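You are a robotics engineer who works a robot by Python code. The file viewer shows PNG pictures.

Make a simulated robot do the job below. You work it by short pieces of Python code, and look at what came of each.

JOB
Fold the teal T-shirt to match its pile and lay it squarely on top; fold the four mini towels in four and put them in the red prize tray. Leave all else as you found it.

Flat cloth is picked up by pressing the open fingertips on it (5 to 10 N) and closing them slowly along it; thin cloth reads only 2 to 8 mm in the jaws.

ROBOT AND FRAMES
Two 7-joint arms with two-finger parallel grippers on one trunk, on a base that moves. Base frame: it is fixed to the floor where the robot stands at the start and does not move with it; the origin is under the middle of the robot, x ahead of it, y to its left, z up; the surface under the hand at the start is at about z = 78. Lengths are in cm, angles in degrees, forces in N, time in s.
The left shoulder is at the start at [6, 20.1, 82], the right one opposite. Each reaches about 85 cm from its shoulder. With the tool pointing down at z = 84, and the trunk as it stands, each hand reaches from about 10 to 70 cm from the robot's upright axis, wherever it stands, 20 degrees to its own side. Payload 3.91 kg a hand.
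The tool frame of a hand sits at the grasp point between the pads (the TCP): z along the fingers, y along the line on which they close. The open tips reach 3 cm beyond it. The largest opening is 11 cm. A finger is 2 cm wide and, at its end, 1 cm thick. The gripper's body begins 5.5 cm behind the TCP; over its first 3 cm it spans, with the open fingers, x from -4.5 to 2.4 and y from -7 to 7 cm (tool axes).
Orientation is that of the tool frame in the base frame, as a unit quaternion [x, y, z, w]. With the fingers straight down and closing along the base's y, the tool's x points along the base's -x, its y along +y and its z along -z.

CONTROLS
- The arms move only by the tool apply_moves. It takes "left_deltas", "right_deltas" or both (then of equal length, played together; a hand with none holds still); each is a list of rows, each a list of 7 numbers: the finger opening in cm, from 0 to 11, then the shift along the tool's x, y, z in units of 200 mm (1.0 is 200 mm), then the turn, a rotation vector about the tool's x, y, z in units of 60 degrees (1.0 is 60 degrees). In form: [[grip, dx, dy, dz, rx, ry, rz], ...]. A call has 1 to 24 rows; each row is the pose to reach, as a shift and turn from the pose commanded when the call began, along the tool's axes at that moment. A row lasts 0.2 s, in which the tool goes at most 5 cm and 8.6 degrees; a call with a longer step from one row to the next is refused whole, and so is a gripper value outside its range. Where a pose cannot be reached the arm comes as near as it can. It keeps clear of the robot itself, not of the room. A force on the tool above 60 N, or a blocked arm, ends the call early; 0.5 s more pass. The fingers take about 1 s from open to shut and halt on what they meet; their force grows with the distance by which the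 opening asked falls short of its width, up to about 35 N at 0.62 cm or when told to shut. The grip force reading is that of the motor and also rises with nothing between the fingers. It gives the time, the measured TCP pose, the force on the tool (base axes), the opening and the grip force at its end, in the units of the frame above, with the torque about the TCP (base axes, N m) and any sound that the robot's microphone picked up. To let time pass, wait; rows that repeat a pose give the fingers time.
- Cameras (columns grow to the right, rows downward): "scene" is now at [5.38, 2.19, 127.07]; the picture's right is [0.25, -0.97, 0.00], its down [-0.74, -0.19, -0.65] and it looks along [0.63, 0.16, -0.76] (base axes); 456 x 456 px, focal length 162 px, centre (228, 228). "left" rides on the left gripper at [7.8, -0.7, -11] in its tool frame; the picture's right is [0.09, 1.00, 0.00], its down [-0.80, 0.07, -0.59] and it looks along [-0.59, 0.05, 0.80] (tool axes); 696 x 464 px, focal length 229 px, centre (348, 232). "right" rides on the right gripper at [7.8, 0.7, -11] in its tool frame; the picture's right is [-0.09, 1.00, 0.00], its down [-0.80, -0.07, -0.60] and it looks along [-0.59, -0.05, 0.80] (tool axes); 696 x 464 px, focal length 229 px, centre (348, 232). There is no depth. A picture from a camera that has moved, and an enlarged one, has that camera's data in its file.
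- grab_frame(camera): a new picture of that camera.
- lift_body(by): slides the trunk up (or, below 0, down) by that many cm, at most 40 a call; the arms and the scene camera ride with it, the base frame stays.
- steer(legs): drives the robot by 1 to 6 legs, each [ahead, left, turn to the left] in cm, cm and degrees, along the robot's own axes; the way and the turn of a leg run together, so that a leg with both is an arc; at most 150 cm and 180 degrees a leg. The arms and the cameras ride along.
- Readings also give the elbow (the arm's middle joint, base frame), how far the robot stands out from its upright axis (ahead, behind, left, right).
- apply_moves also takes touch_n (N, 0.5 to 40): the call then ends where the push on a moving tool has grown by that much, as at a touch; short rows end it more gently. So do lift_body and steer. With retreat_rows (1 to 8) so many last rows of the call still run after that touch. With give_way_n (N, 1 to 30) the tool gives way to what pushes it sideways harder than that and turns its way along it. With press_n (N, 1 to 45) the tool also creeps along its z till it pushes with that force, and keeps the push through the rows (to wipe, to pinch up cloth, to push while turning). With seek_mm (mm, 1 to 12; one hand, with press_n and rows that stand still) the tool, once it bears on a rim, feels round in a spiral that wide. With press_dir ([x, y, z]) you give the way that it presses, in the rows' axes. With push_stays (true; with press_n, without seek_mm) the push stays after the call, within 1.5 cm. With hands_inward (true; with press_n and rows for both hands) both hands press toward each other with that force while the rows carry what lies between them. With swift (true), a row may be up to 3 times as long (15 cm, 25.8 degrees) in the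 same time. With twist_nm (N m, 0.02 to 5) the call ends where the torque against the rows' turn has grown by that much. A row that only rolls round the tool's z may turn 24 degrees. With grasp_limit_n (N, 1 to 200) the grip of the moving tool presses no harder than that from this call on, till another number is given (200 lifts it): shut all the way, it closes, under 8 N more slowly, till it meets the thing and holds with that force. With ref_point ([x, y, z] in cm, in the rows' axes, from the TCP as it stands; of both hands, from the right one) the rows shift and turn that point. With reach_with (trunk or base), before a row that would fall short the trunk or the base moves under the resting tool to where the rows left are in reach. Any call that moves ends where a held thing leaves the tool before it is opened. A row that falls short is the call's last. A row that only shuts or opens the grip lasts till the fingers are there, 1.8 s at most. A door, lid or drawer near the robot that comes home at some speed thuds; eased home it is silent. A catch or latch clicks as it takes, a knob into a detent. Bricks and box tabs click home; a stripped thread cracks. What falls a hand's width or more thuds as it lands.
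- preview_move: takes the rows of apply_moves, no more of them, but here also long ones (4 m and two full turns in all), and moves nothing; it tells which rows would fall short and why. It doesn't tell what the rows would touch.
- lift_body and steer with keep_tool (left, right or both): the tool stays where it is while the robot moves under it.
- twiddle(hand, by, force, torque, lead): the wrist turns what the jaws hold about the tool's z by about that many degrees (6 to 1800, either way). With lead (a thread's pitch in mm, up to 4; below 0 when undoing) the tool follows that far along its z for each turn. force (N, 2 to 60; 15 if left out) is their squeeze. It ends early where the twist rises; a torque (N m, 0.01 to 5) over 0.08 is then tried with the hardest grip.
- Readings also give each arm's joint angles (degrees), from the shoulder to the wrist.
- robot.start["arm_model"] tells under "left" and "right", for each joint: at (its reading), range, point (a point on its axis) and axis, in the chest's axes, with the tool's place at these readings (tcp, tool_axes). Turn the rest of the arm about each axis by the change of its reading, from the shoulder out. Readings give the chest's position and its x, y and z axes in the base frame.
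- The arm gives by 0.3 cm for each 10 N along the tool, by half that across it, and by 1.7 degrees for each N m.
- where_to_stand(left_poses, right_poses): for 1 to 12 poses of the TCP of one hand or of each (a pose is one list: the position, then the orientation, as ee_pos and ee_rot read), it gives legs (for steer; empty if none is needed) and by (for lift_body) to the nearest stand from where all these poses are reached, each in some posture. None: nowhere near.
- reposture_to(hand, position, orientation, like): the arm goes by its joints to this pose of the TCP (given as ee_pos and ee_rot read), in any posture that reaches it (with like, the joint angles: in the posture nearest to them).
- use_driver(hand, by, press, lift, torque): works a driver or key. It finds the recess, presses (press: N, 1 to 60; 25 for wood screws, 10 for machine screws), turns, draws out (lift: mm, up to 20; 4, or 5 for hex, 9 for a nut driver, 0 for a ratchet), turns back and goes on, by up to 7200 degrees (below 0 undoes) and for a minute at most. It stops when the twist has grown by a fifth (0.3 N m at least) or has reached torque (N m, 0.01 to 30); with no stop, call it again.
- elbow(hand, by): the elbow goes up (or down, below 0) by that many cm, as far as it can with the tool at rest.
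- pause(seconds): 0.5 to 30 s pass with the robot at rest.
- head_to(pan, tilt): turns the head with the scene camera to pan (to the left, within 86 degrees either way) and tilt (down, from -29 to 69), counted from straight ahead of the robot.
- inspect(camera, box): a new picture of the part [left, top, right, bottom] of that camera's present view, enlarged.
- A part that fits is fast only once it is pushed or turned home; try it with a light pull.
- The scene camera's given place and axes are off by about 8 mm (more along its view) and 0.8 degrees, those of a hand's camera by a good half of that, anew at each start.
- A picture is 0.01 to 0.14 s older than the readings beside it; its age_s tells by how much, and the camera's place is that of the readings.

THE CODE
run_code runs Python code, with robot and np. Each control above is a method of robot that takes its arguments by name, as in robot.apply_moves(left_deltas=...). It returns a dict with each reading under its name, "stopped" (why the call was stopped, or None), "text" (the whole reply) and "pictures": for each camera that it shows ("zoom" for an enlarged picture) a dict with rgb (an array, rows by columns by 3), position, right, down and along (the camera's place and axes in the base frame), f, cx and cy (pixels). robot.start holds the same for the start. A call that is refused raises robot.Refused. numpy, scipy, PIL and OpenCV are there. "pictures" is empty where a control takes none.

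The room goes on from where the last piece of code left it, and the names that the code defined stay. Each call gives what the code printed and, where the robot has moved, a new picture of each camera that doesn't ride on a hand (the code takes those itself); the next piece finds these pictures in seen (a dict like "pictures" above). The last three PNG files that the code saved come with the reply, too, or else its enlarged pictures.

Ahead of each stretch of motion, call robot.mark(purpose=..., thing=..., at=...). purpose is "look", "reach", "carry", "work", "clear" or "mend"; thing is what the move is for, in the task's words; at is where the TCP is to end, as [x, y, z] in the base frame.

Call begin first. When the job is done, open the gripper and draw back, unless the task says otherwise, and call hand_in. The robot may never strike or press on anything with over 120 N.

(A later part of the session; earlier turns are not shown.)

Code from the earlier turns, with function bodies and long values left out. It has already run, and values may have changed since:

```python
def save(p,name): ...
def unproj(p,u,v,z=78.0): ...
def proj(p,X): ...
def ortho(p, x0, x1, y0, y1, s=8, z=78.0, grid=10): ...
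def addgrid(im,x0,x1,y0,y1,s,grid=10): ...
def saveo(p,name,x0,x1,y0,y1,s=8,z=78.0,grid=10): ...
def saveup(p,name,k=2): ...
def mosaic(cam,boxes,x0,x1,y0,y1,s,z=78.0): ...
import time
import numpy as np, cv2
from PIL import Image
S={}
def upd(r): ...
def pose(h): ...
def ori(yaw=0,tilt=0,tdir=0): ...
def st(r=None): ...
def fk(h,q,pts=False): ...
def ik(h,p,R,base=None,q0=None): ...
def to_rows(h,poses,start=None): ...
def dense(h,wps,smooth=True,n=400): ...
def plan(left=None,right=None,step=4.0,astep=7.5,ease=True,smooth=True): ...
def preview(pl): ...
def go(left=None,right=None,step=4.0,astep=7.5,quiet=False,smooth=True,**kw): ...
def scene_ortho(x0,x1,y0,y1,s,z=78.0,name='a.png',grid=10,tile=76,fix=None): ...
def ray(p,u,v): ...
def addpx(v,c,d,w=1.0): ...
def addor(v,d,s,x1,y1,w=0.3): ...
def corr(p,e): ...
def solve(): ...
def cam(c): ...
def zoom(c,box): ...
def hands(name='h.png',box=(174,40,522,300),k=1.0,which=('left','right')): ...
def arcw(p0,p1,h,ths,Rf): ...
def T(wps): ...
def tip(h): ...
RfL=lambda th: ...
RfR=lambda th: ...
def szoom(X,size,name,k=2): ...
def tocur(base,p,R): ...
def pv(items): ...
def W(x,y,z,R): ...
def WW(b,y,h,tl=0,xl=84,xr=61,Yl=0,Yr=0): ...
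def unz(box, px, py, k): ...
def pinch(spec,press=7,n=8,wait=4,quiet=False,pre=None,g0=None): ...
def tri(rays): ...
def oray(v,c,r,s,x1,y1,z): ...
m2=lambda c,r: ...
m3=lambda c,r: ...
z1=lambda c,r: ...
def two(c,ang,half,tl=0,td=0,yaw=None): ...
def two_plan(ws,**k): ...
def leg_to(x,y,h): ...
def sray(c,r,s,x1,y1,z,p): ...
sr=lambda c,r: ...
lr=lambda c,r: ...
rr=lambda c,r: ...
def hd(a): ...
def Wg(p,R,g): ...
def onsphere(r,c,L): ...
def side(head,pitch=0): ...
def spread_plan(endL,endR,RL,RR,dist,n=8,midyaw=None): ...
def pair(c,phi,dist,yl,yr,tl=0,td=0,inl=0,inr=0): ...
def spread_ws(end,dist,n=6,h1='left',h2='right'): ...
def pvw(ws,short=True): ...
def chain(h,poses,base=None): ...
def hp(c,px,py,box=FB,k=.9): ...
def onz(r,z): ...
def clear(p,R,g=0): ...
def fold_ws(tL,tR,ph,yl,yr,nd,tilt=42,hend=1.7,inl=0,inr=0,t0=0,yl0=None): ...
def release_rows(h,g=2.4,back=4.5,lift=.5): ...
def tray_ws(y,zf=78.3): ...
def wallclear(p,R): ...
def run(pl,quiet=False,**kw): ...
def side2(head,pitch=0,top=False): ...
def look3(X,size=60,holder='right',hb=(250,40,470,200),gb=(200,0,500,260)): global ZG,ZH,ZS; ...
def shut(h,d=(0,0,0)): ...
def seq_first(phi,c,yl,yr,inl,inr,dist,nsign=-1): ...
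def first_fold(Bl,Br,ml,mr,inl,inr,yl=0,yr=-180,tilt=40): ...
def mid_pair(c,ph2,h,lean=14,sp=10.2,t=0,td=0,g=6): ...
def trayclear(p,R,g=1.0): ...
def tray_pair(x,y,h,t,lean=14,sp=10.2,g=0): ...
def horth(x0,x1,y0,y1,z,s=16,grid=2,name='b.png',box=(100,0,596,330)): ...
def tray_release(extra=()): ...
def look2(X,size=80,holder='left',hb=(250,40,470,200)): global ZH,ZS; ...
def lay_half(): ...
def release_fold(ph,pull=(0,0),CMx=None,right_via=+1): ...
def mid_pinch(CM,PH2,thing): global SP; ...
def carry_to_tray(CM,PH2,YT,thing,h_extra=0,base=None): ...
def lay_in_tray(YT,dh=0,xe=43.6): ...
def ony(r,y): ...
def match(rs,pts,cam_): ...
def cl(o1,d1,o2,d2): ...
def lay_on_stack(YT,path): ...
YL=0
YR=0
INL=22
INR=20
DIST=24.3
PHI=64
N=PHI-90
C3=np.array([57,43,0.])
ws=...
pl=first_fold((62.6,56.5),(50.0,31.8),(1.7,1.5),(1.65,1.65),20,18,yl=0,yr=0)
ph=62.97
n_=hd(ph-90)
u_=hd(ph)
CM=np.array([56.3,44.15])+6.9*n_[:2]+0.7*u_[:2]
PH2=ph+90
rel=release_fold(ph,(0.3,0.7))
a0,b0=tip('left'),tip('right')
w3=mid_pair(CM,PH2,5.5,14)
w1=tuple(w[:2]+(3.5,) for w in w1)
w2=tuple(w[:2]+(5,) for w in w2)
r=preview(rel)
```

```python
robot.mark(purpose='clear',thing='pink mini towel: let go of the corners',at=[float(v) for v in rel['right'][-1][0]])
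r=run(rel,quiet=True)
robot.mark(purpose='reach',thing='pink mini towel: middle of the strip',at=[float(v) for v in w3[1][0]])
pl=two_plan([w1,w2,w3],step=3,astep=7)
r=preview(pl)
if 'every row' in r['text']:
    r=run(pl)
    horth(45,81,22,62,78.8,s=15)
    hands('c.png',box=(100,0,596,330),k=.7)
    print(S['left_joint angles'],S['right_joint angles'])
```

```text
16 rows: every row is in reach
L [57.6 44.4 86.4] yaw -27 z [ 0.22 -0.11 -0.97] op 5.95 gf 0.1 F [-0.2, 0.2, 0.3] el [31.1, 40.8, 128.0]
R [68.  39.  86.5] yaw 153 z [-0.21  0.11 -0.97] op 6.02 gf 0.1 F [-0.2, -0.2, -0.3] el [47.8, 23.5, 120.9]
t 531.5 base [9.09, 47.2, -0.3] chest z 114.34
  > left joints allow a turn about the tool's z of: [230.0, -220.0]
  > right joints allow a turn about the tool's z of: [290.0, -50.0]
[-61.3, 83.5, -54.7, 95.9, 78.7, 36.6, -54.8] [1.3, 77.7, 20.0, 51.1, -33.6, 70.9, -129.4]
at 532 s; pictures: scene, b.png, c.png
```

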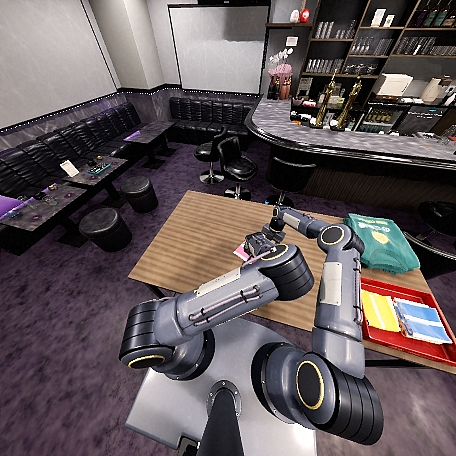

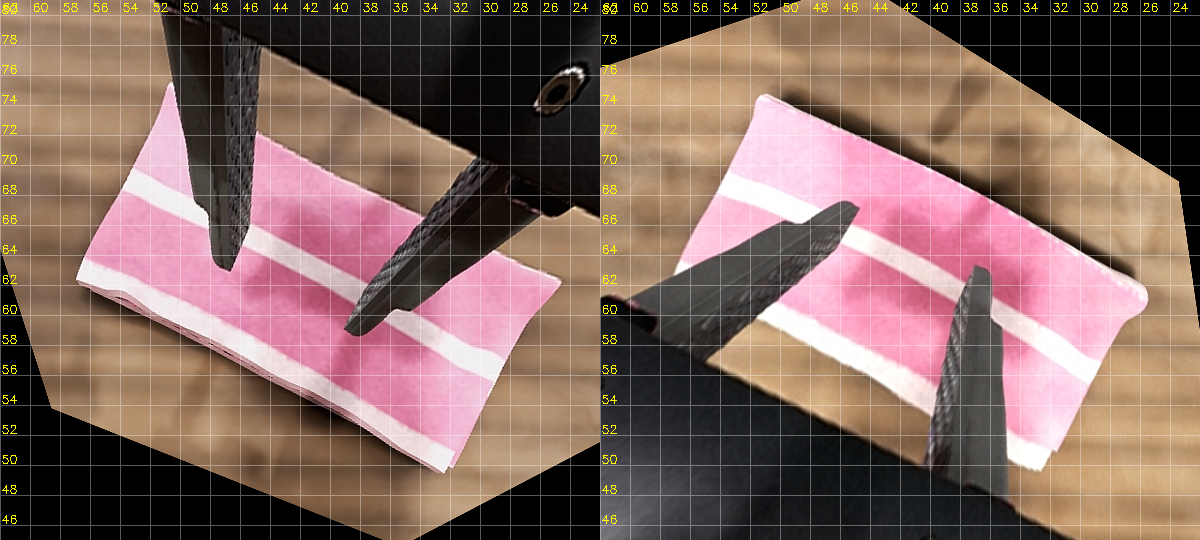

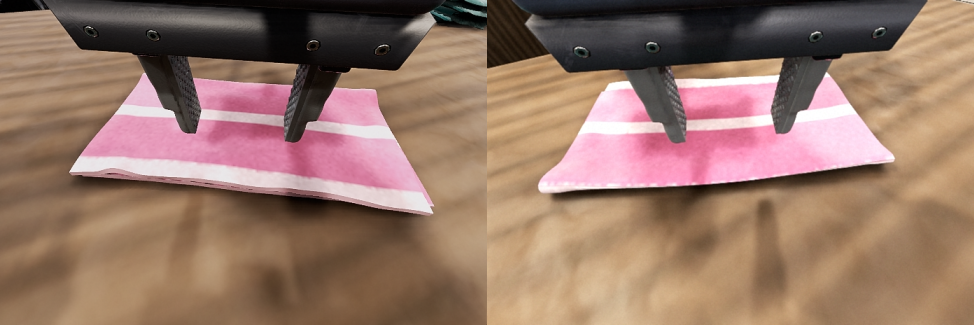

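```python
PH2=152.9; CM=np.array([62.2,41.4])+1.05*hd(PH2-90)[:2]
mid_pinch(CM,PH2,'pink mini towel')
```

```text
L [57.7 44.9 81.7] yaw -27 z [ 0.22 -0.11 -0.97] op 1.12 gf 35.2 F [0.1, -1.0, 8.8] el [33.5, 41.0, 125.2]
R [67.6 39.8 81.7] yaw 153 z [-0.21  0.11 -0.97] op 0.83 gf 33.6 F [0.1, -0.4, 8.4] el [48.4, 24.6, 117.6]
t 539.4 base [9.09, 47.2, -0.3] chest z 114.23
  > left joints allow a turn about the tool's z of: [230.0, -230.0]
  > right joints allow a turn about the tool's z of: [260.0, -50.0]
9.67479362432987
L [57.7 44.9 86.6] yaw -27 z [ 0.22 -0.11 -0.97] op 0.94 gf 31.7 F [0.9, -0.3, 0.2] el [31.3, 41.1, 128.3]
R [67.6 39.8 86.5] yaw 153 z [-0.22  0.11 -0.97] op 0.82 gf 33.1 F [-1.4, 0.7, -0.5] el [47.8, 23.9, 121.1]
t 540.8 base [9.09, 47.2, -0.3] chest z 114.25
  > left joints allow a turn about the tool's z of: [230.0, -220.0]
  > right joints allow a turn about the tool's z of: [280.0, -50.0]
at 541 s; pictures: scene, b.png
```

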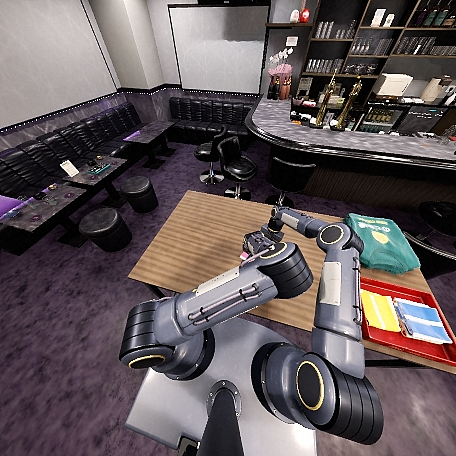

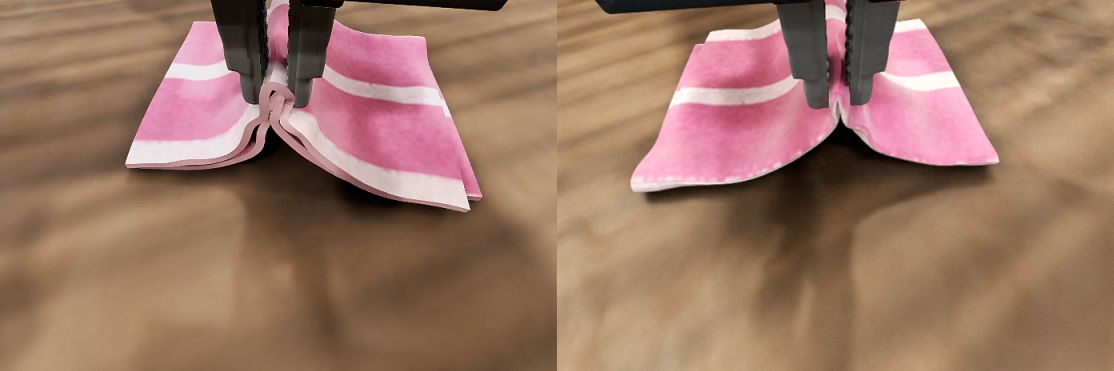

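```python
YT=-12.6
ok=carry_to_tray(CM,PH2,YT,'pink mini towel',h_extra=2.5)
print(ok)
if ok:
    hands('b.png',box=(150,0,550,300),k=.8)
    zs=szoom([50,YT-3,82],70,'c.png',1.2)
    horth(34,64,-38,-2,79.8,s=18,name='a.png',box=(0,0,696,464))
```

```text
15 rows: every row is in reach
L [ 56.3  -7.3 102.7] yaw -90 z [ 0.3  -0.25 -0.92] op 0.83 gf 27.9 F [0.0, -0.4, 0.4] el [23.5, -2.6, 138.2]
R [ 56.2 -18.4 102.8] yaw 90 z [ 0.3   0.24 -0.92] op 0.8 gf 32.3 F [0.0, 1.5, -0.2] el [27.4, -34.7, 140.3]
t 547.6 base [2.75, -3.63, -0.4] chest z 114.32
[57.20828786 -8.00800554 99.97119295] [ 57.14149906 -17.66753802  99.98399225]
True
at 549 s; pictures: scene, b.png, c.png, a.png
```

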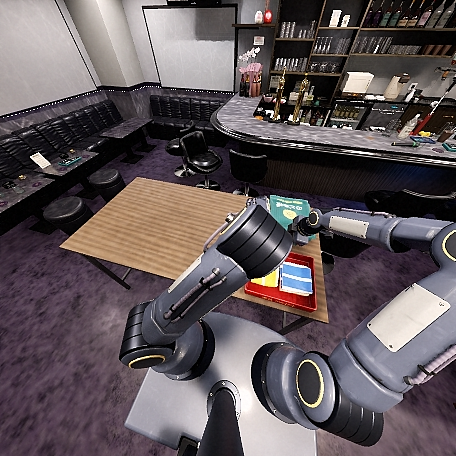

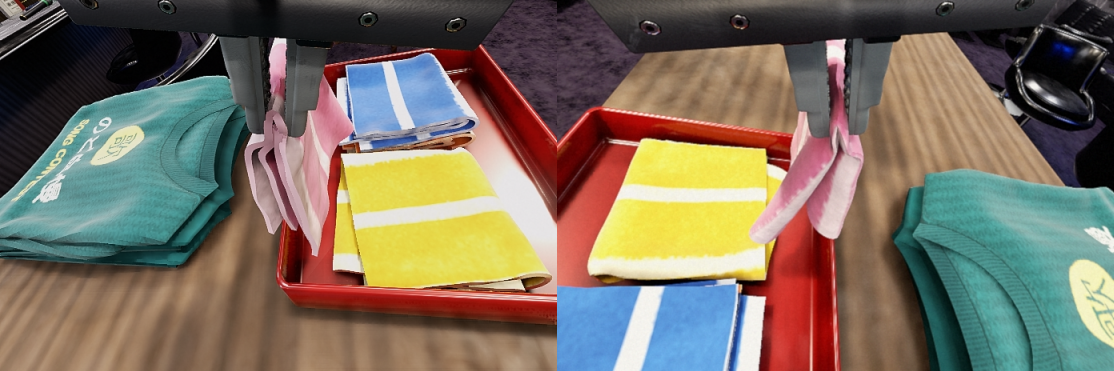

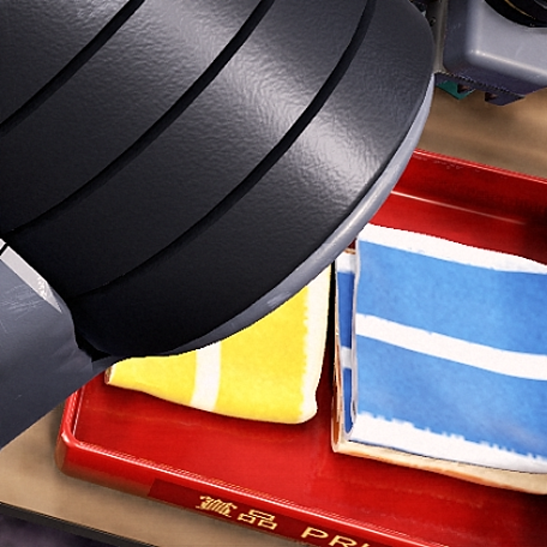

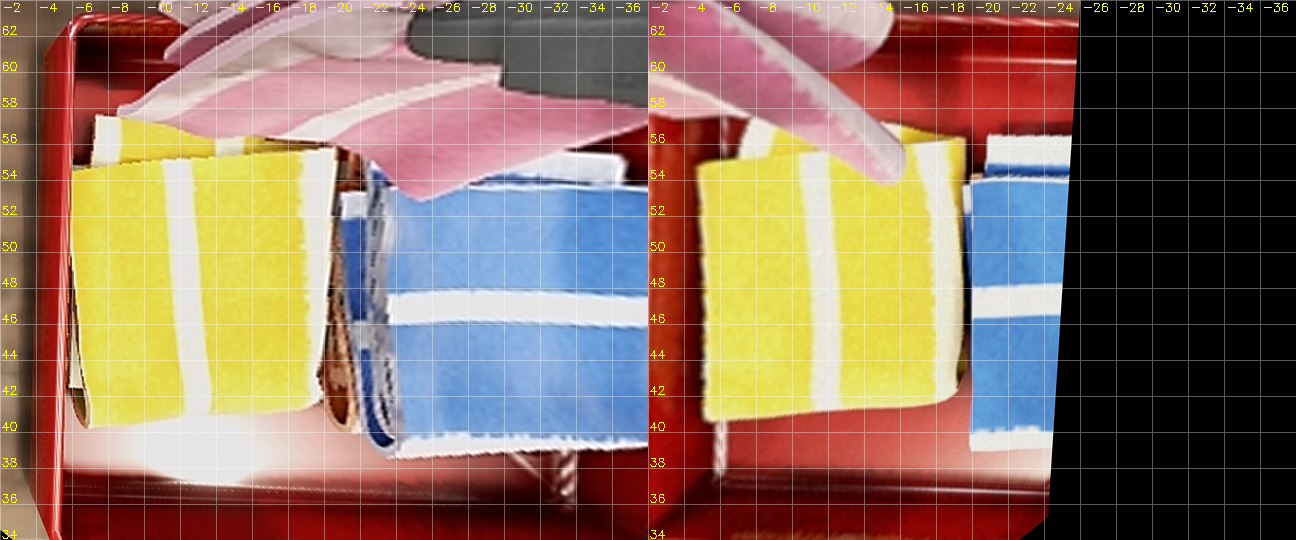

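```python
pL=cam('left'); pR=cam('right')
def rz(p,x,y,z=79.8):
    d=np.array([x,y,z])-p['position']; return (np.array(p['position']),d/np.linalg.norm(d))
print(tri([rz(pL,52.9,-23.4),rz(pR,53.8,-15.3)]))
ims=[zoom('left',(250,60,450,200)),zoom('right',(250,60,450,200))]
Image.fromarray(np.hstack([i['rgb'][::-1,::-1] for i in ims])).save('b.png')
```

```text
(array([ 53.24963471, -18.05181959,  86.13129315]), np.float64(0.39898899126874743))
at 551 s; pictures: b.png
```

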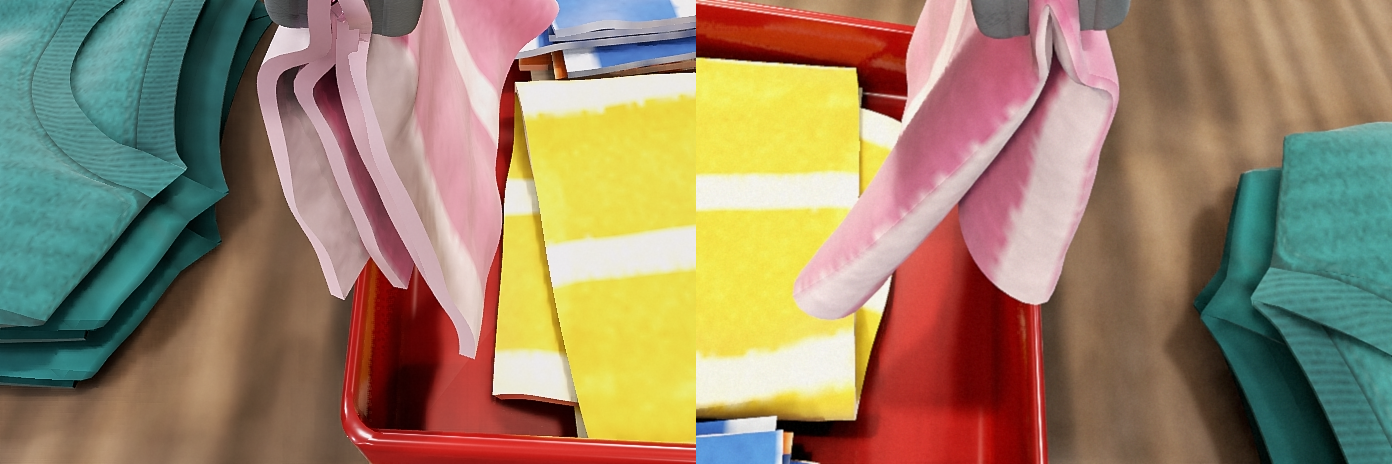

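```python
YT=-12.7
robot.mark(purpose='carry',thing='pink mini towel, onto the yellow one in the red prize tray',at=[42,YT-5.5,86])
lay_on_stack(YT,[(57,17.2,34),(55.8,15.2,38),(53,14.2,40),(51,12.8,40)]);
ims=[zoom('left',(200,40,480,230)),zoom('right',(220,40,500,230))]
Image.fromarray(np.hstack([i['rgb'][::-1,::-1] for i in ims])).save('b.png')
```

```text
[[14.2, 99.0], [11.5, 99.0], [10.1, 17.0], [8.7, 13.3]]
11 rows: every row is in reach
L [49.  -7.2 93. ] yaw -90 z [ 0.62 -0.24 -0.74] op 0.83 gf 27.3 F [-0.2, -0.3, 0.4] el [34.6, 12.1, 136.0]
R [ 49.1 -18.3  93.1] yaw 90 z [ 0.62  0.25 -0.75] op 0.8 gf 32.3 F [0.0, 0.4, -0.1] el [31.5, -24.3, 139.3]
t 553.9 base [2.75, -3.63, -0.4] chest z 114.34
  > left joints allow a turn about the tool's z of: [180.0, -360.0]
  > right joints allow a turn about the tool's z of: [360.0, -150.0]
at 554 s; pictures: scene, c.png, b.png
```

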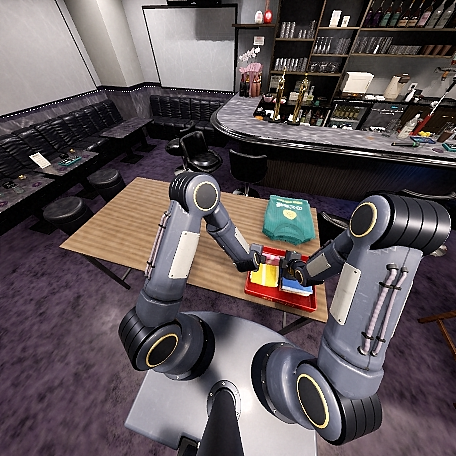

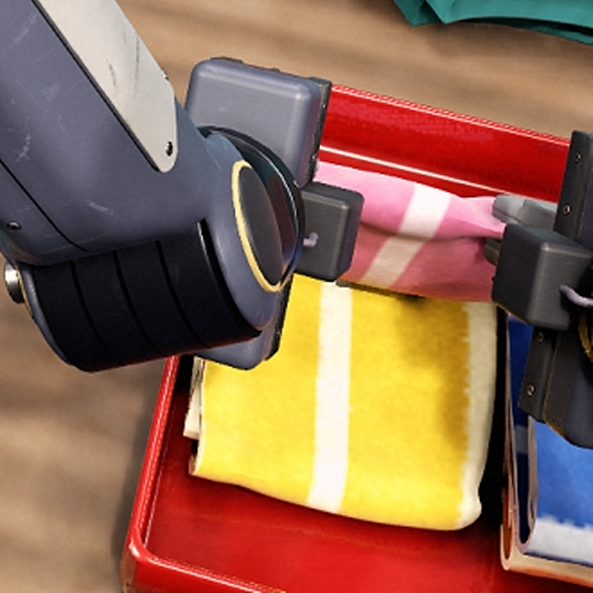

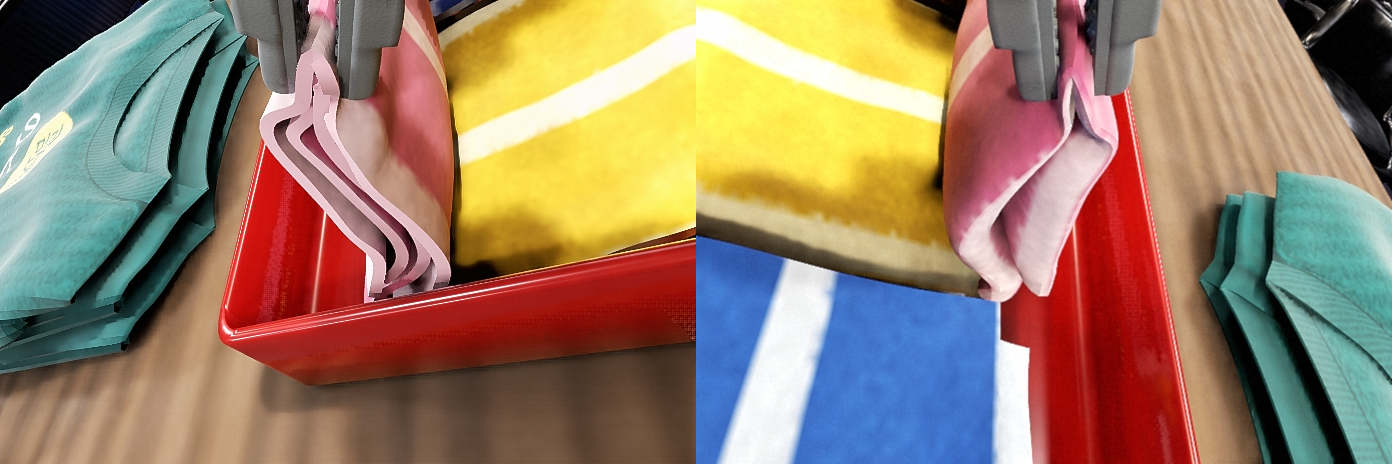

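```python
ims=[zoom('left',(100,0,480,253)),zoom('right',(220,0,600,253))]
Image.fromarray(np.hstack([i['rgb'][::-1,::-1] for i in ims])).save('b.png')
ims2=[zoom('left',(270,45,390,125)),zoom('right',(310,45,430,125))]
Image.fromarray(np.hstack([i['rgb'][::-1,::-1] for i in ims2])).save('a.png')
szoom([49,-12,81],30,'c.png',1.6);
```

```text
at 554 s; pictures: b.png, a.png, c.png
```

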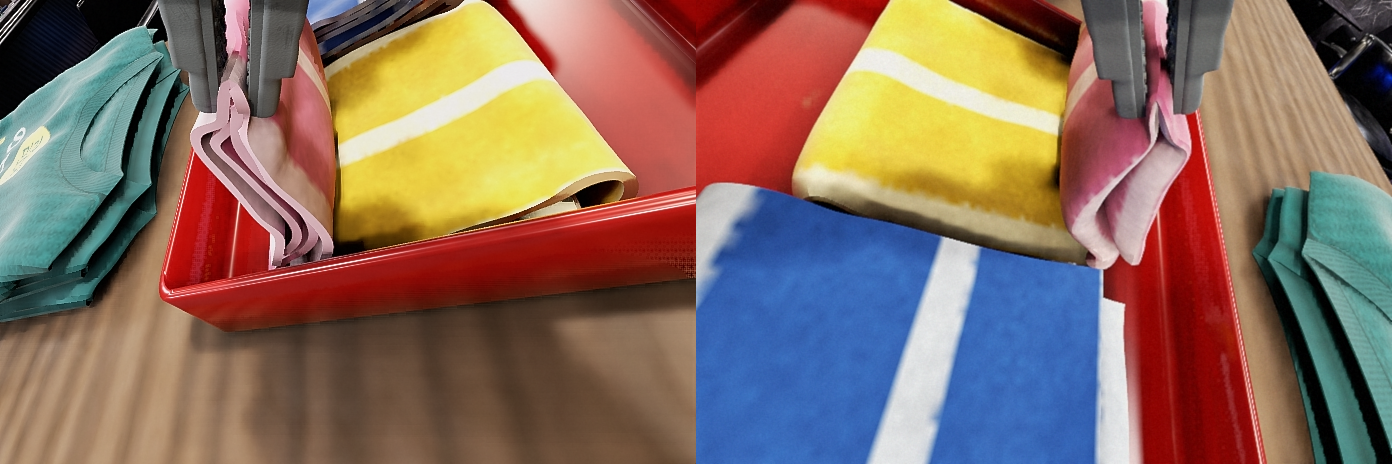

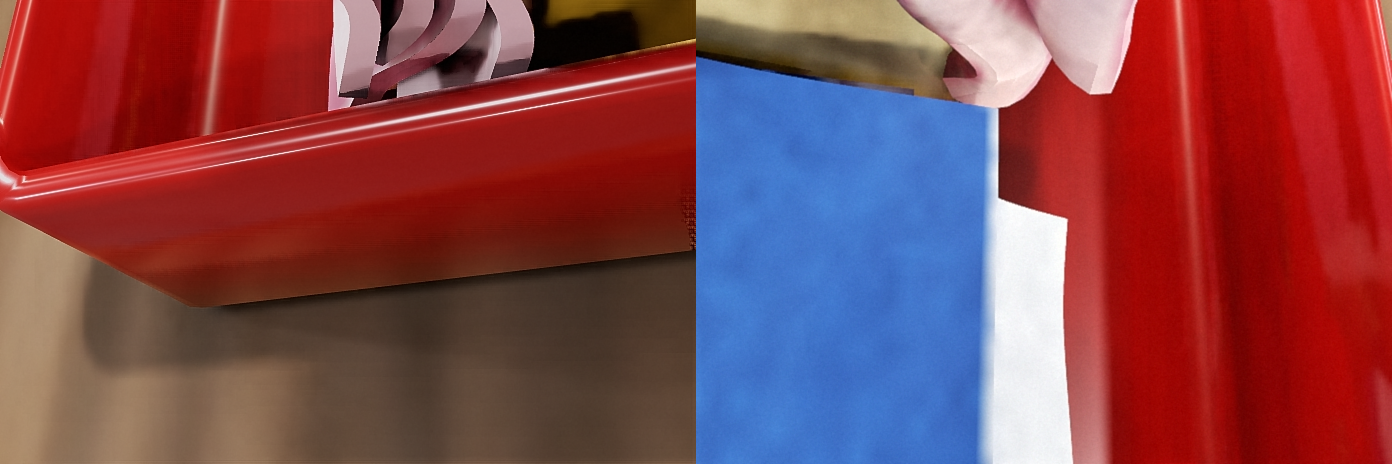

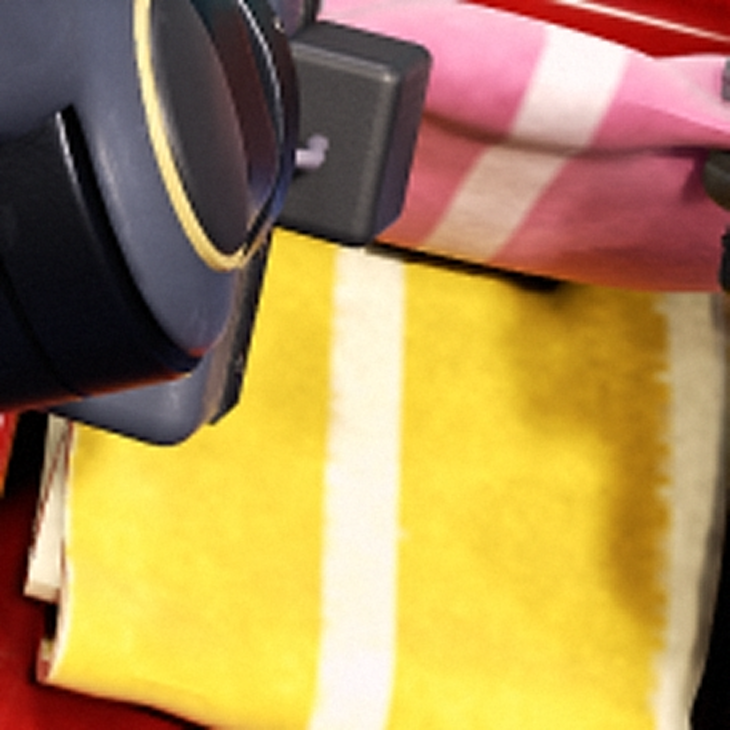

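```python
lay_on_stack(YT,[(48.2,10.3,37),(45.5,7.7,31),(43.2,5.4,25)]);
ims=[zoom('left',(200,40,480,230)),zoom('right',(220,40,500,230))]
Image.fromarray(np.hstack([i['rgb'][::-1,::-1] for i in ims])).save('b.png')
```

```text
[[6.8, 8.2], [5.3, 5.3], [4.9, 4.9]]
8 rows: every row is in reach
L [42.  -7.1 86.1] yaw -90 z [ 0.42 -0.24 -0.88] op 0.82 gf 27.6 F [0.0, -0.8, 0.5] el [37.2, 10.9, 132.2]
R [ 42.  -18.3  86. ] yaw 90 z [ 0.42  0.24 -0.88] op 0.78 gf 31.7 F [0.3, 1.0, 0.1] el [35.3, -23.6, 135.1]
t 556.5 base [2.75, -3.63, -0.4] chest z 114.32
  > left joints allow a turn about the tool's z of: [180.0, -360.0]
  > right joints allow a turn about the tool's z of: [360.0, -140.0]
at 556 s; pictures: scene, c.png, b.png
```

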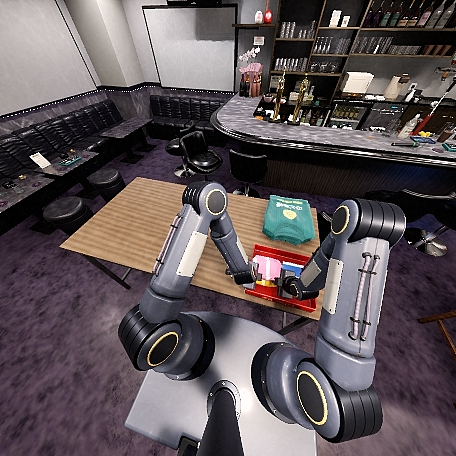

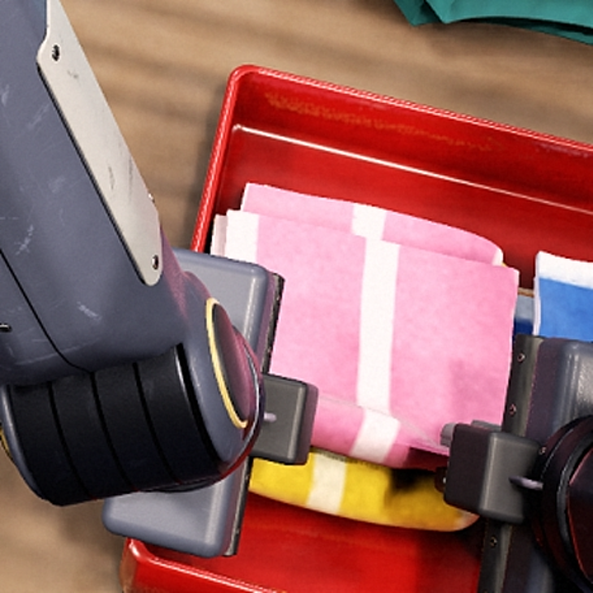

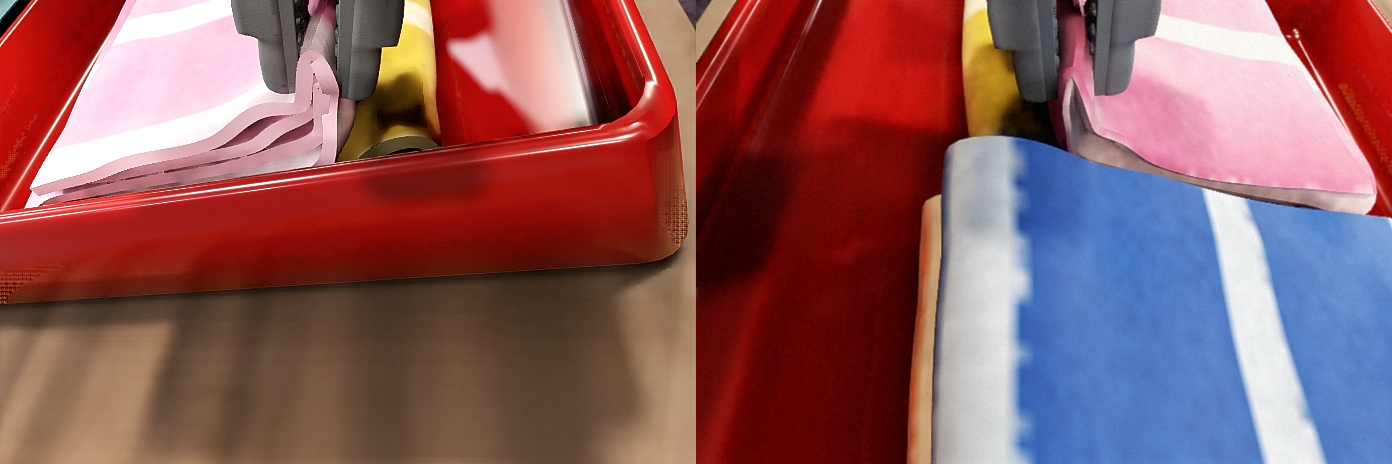

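```python
rel=tray_release(); r=preview(rel)
if 'every row' in r['text']:
    robot.mark(purpose='clear',thing='pink mini towel: let go',at=[float(v) for v in rel['right'][-1][0]])
    r=run(rel)
    hands('b.png',box=(130,0,580,300),k=.9)
    horth(34,64,-38,-2,81.3,s=18,name='a.png',box=(0,0,696,464))
    szoom([50,-19,82],60,'c.png',1.5)
```

```text
[3.6, 3.4]
10 rows: every row is in reach
L [42.1 -7.2 98. ] yaw -90 z [ 0.41 -0.24 -0.88] op 2.62 gf 0.0 F [-0.3, 0.5, 0.3] el [26.7, 12.4, 142.9]
R [ 42.  -18.3  97.9] yaw 90 z [ 0.42  0.24 -0.88] op 2.59 gf 0.0 F [-0.3, -0.1, -0.1] el [22.7, -29.2, 144.6]
t 559.7 base [2.75, -3.63, -0.4] chest z 114.33
  > left joints allow a turn about the tool's z of: [210.0, -330.0]
  > right joints allow a turn about the tool's z of: [350.0, -170.0]
at 560 s; pictures: scene, b.png, a.png, c.png
```

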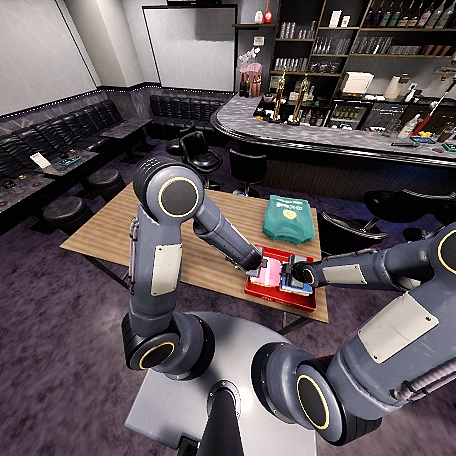

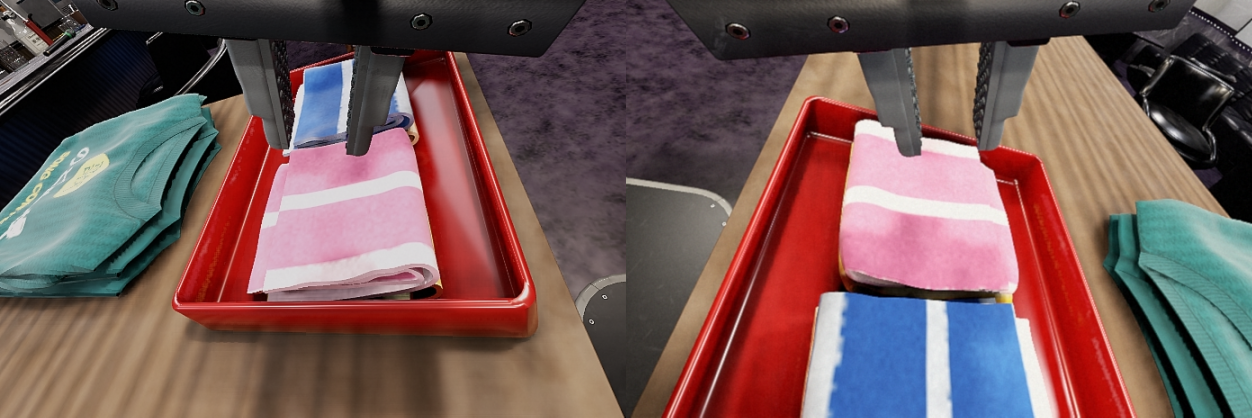

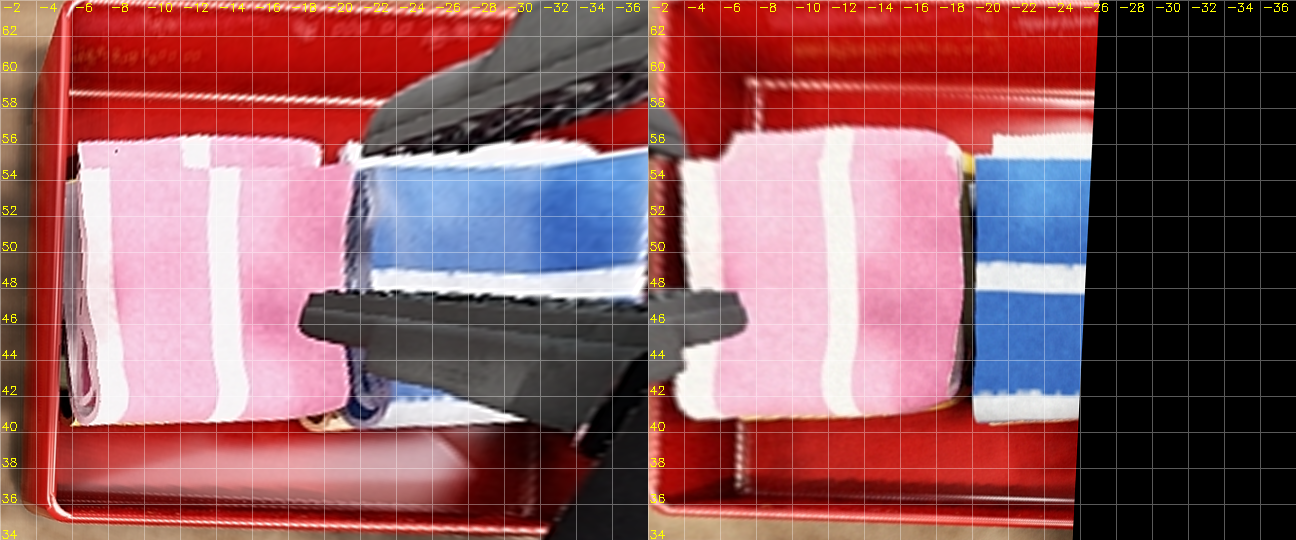

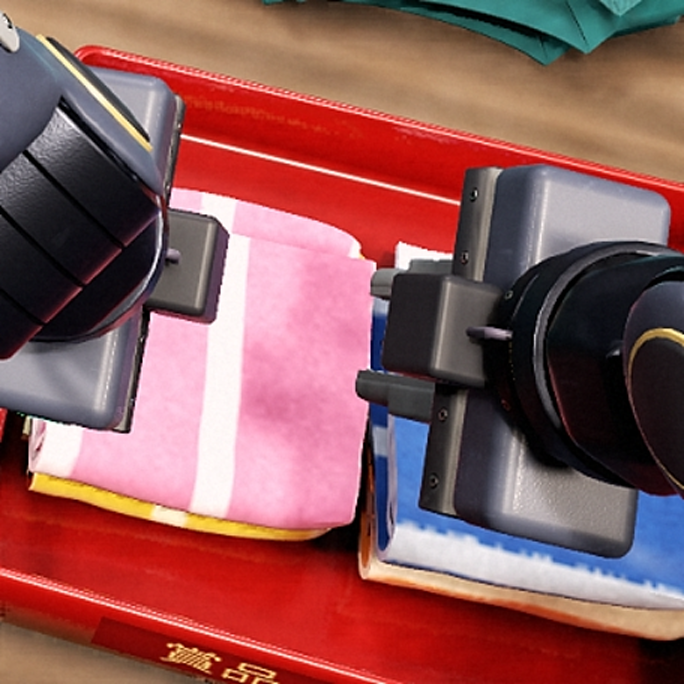

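```python
pl=plan(left=[Wg([39,18,103],ori(-70,14,-30),9)],right=[Wg([37,-38,103],ori(70,14,30),9)],step=3.5,astep=6); r=preview(pl)
if 'every row' in r['text']:
    robot.mark(purpose='clear',thing='hands away from the tray and the pile',at=[float(v) for v in pl['right'][-1][0]])
    r=run(pl)
    szoom([50,-19,82],52,'a.png',1.6)
    szoom([88,-23,82],66,'b.png',1.6)
    scene_ortho(28,114,-48,110,7,z=78,name='c.png')
```

```text
9 rows: left hand would fall short: row 5, 6, 7, 8, 9 (row 5: joint 7 at its end (1 is at the shoulder); short by 1.5 cm and 2.0 degrees; another posture of the arm reaches the last pose; with reach_with the robot looks for a place from which the rows are in reach)
at 560 s; pictures: scene
```

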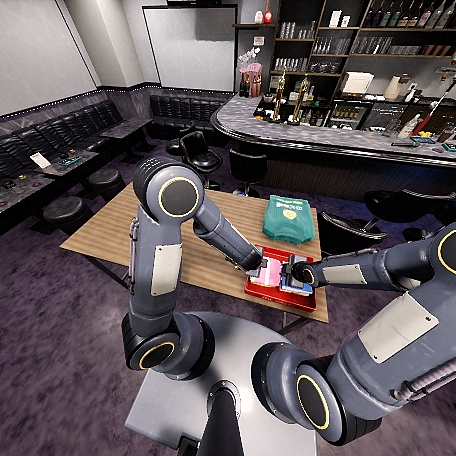

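```python
print(S['left_joint angles'],S['right_joint angles'])
for yl,yr in[(-30,50),(-10,40),(-45,60)]:
    pl=plan(left=[Wg([42,16,103],ori(yl,10,-10),9)],right=[Wg([39,-38,103],ori(yr,10,10),9)],step=3.5,astep=6.5); r=preview(pl)
    if 'every row' in r['text']:
        robot.mark(purpose='clear',thing='hands away from the tray and the pile',at=[float(v) for v in pl['right'][-1][0]])
        r=run(pl)
        szoom([50,-19,82],52,'a.png',1.6)
        szoom([88,-23,82],66,'b.png',1.6)
        scene_ortho(28,114,-48,110,7,z=78,name='c.png')
        break
```

```text
[-37.1, 41.1, -1.3, 123.8, 81.6, -17.3, -144.5] [-21.3, 26.6, -20.3, 135.6, -27.3, -5.9, -65.3]
11 rows: every row is in reach
L [ 41.5  16.1 105.9] yaw -30 z [ 0.17 -0.03 -0.98] op 9.01 gf 0.1 F [-0.3, 0.2, 0.3] el [16.5, 31.2, 143.7]
R [ 38.5 -38.  106. ] yaw 50 z [ 0.17  0.03 -0.99] op 9.02 gf 0.1 F [-0.3, 0.3, 0.1] el [10.9, -35.5, 146.0]
t 563.1 base [2.75, -3.63, -0.4] chest z 114.26
  > left joints allow a turn about the tool's z of: [0.0, -360.0]
  > right joints allow a turn about the tool's z of: [310.0, -110.0]
at 563 s; pictures: scene, a.png, b.png, c.png
```

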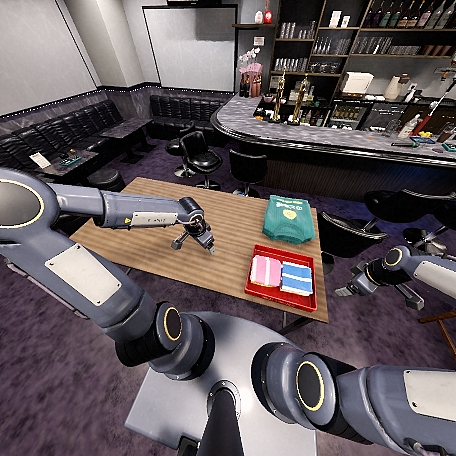

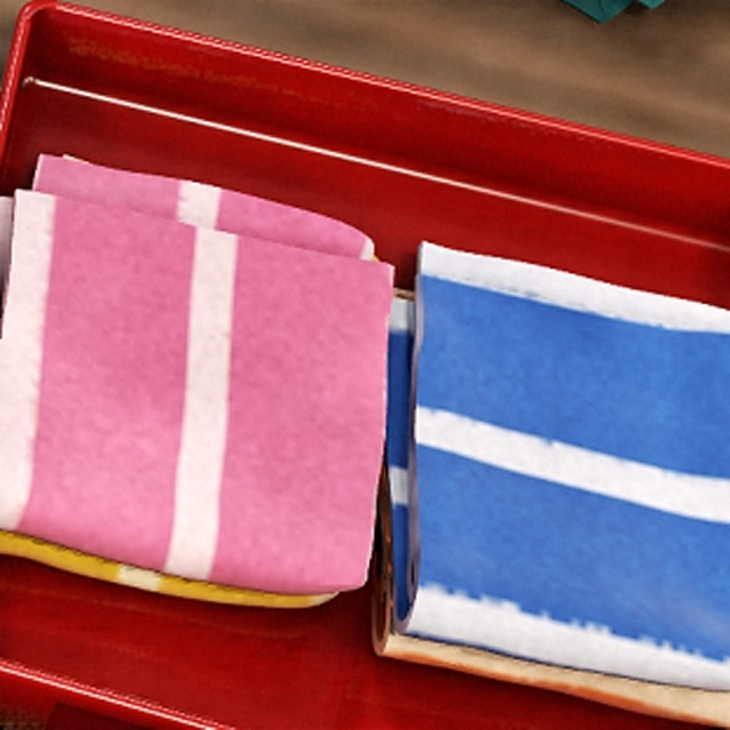

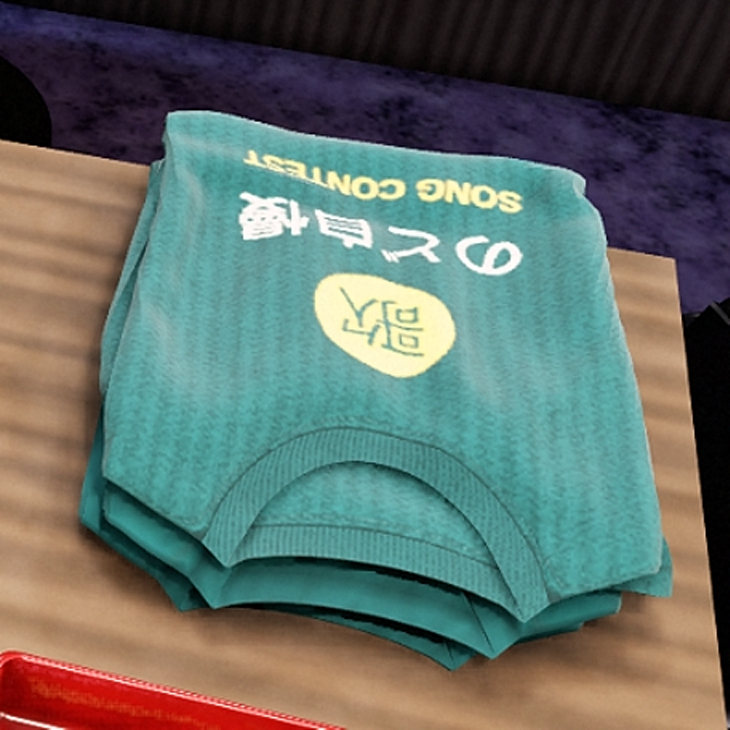

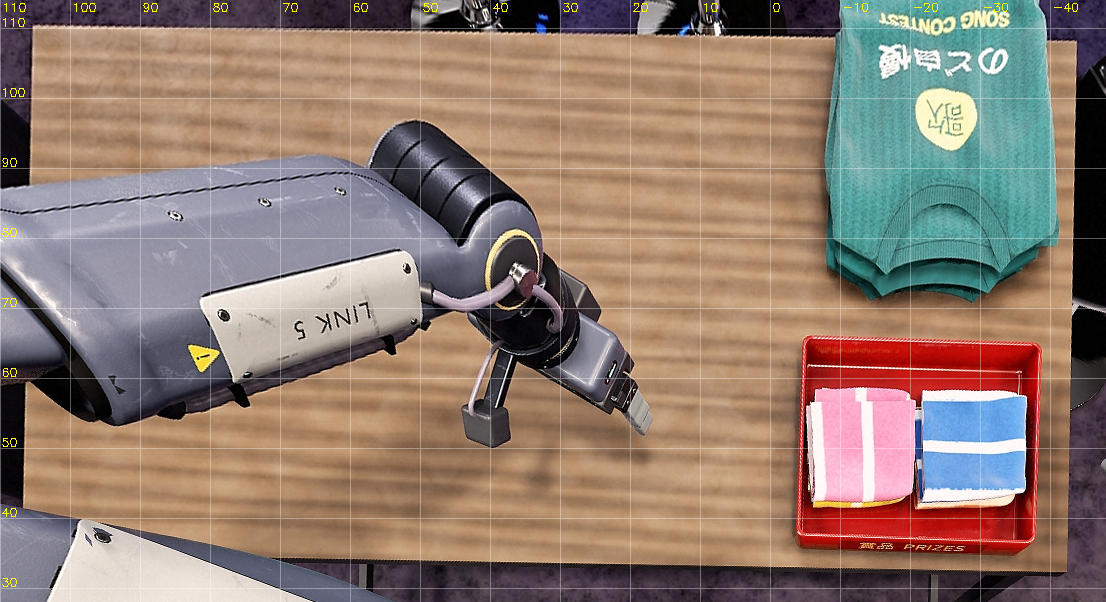

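```python
szoom([49,-19.5,81],68,'a.png',1.8)
def hz(h,X,half):
    p=cam(h); uv,_=proj(p,[X]); u,v=uv[0]
    u=float(np.clip(u,half*1.5,696-half*1.5)); v=float(np.clip(v,half,464-half))
    return zoom(h,(int(u-half*1.5),int(v-half),int(u+half*1.5),int(v+half)))
Image.fromarray(np.hstack([hz('left',[49,-15,81],80)['rgb'],hz('right',[49,-24,81],90)['rgb']])).save('b.png')
```

```text
at 563 s; pictures: a.png, b.png
```

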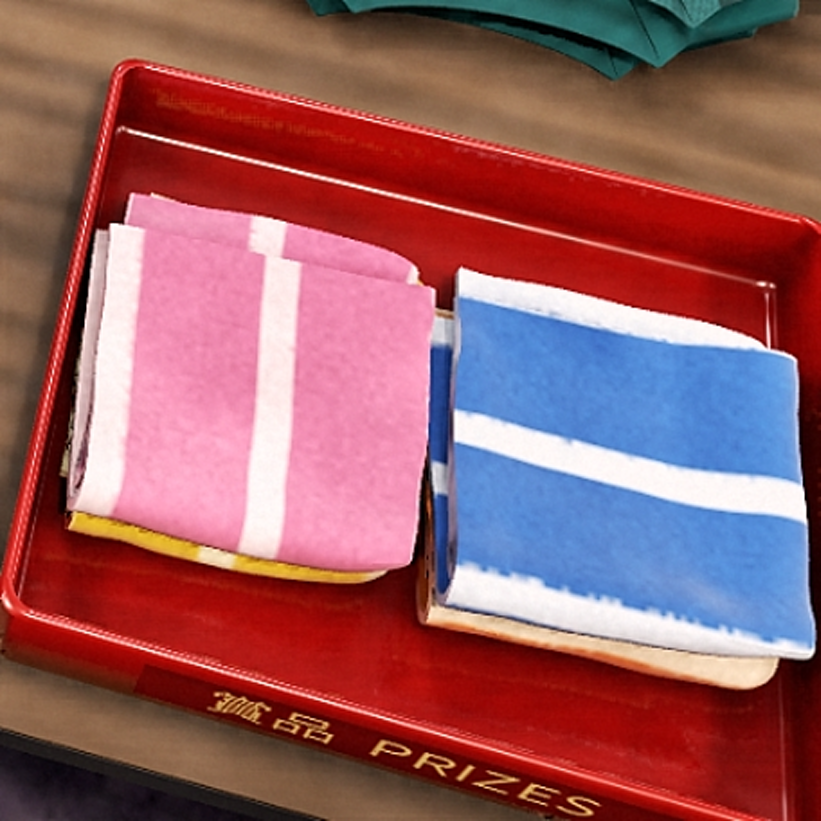

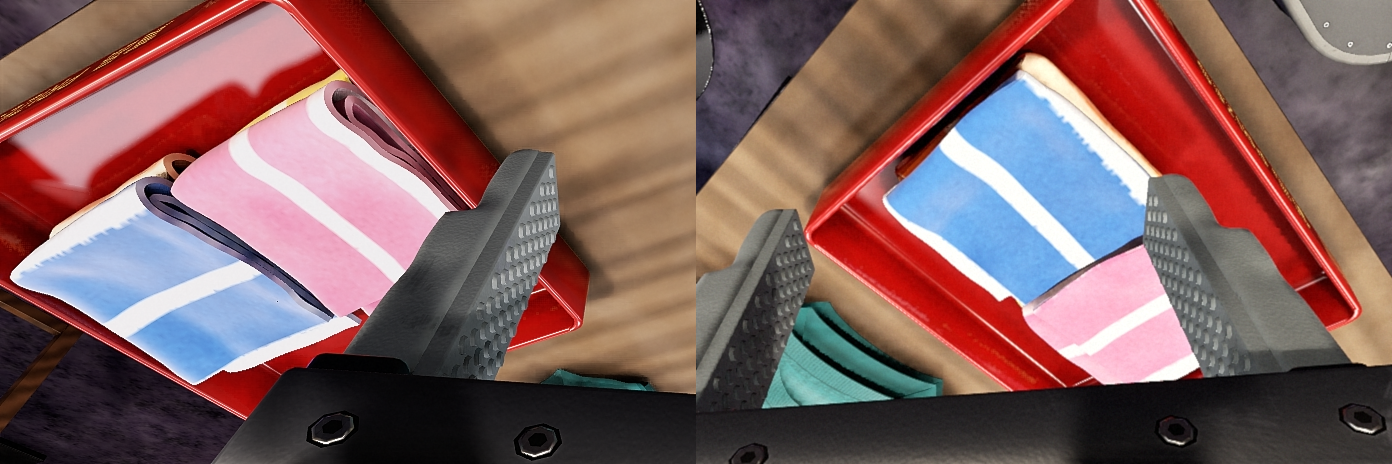

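Request:
hand_in()

```text
Handed in.
```

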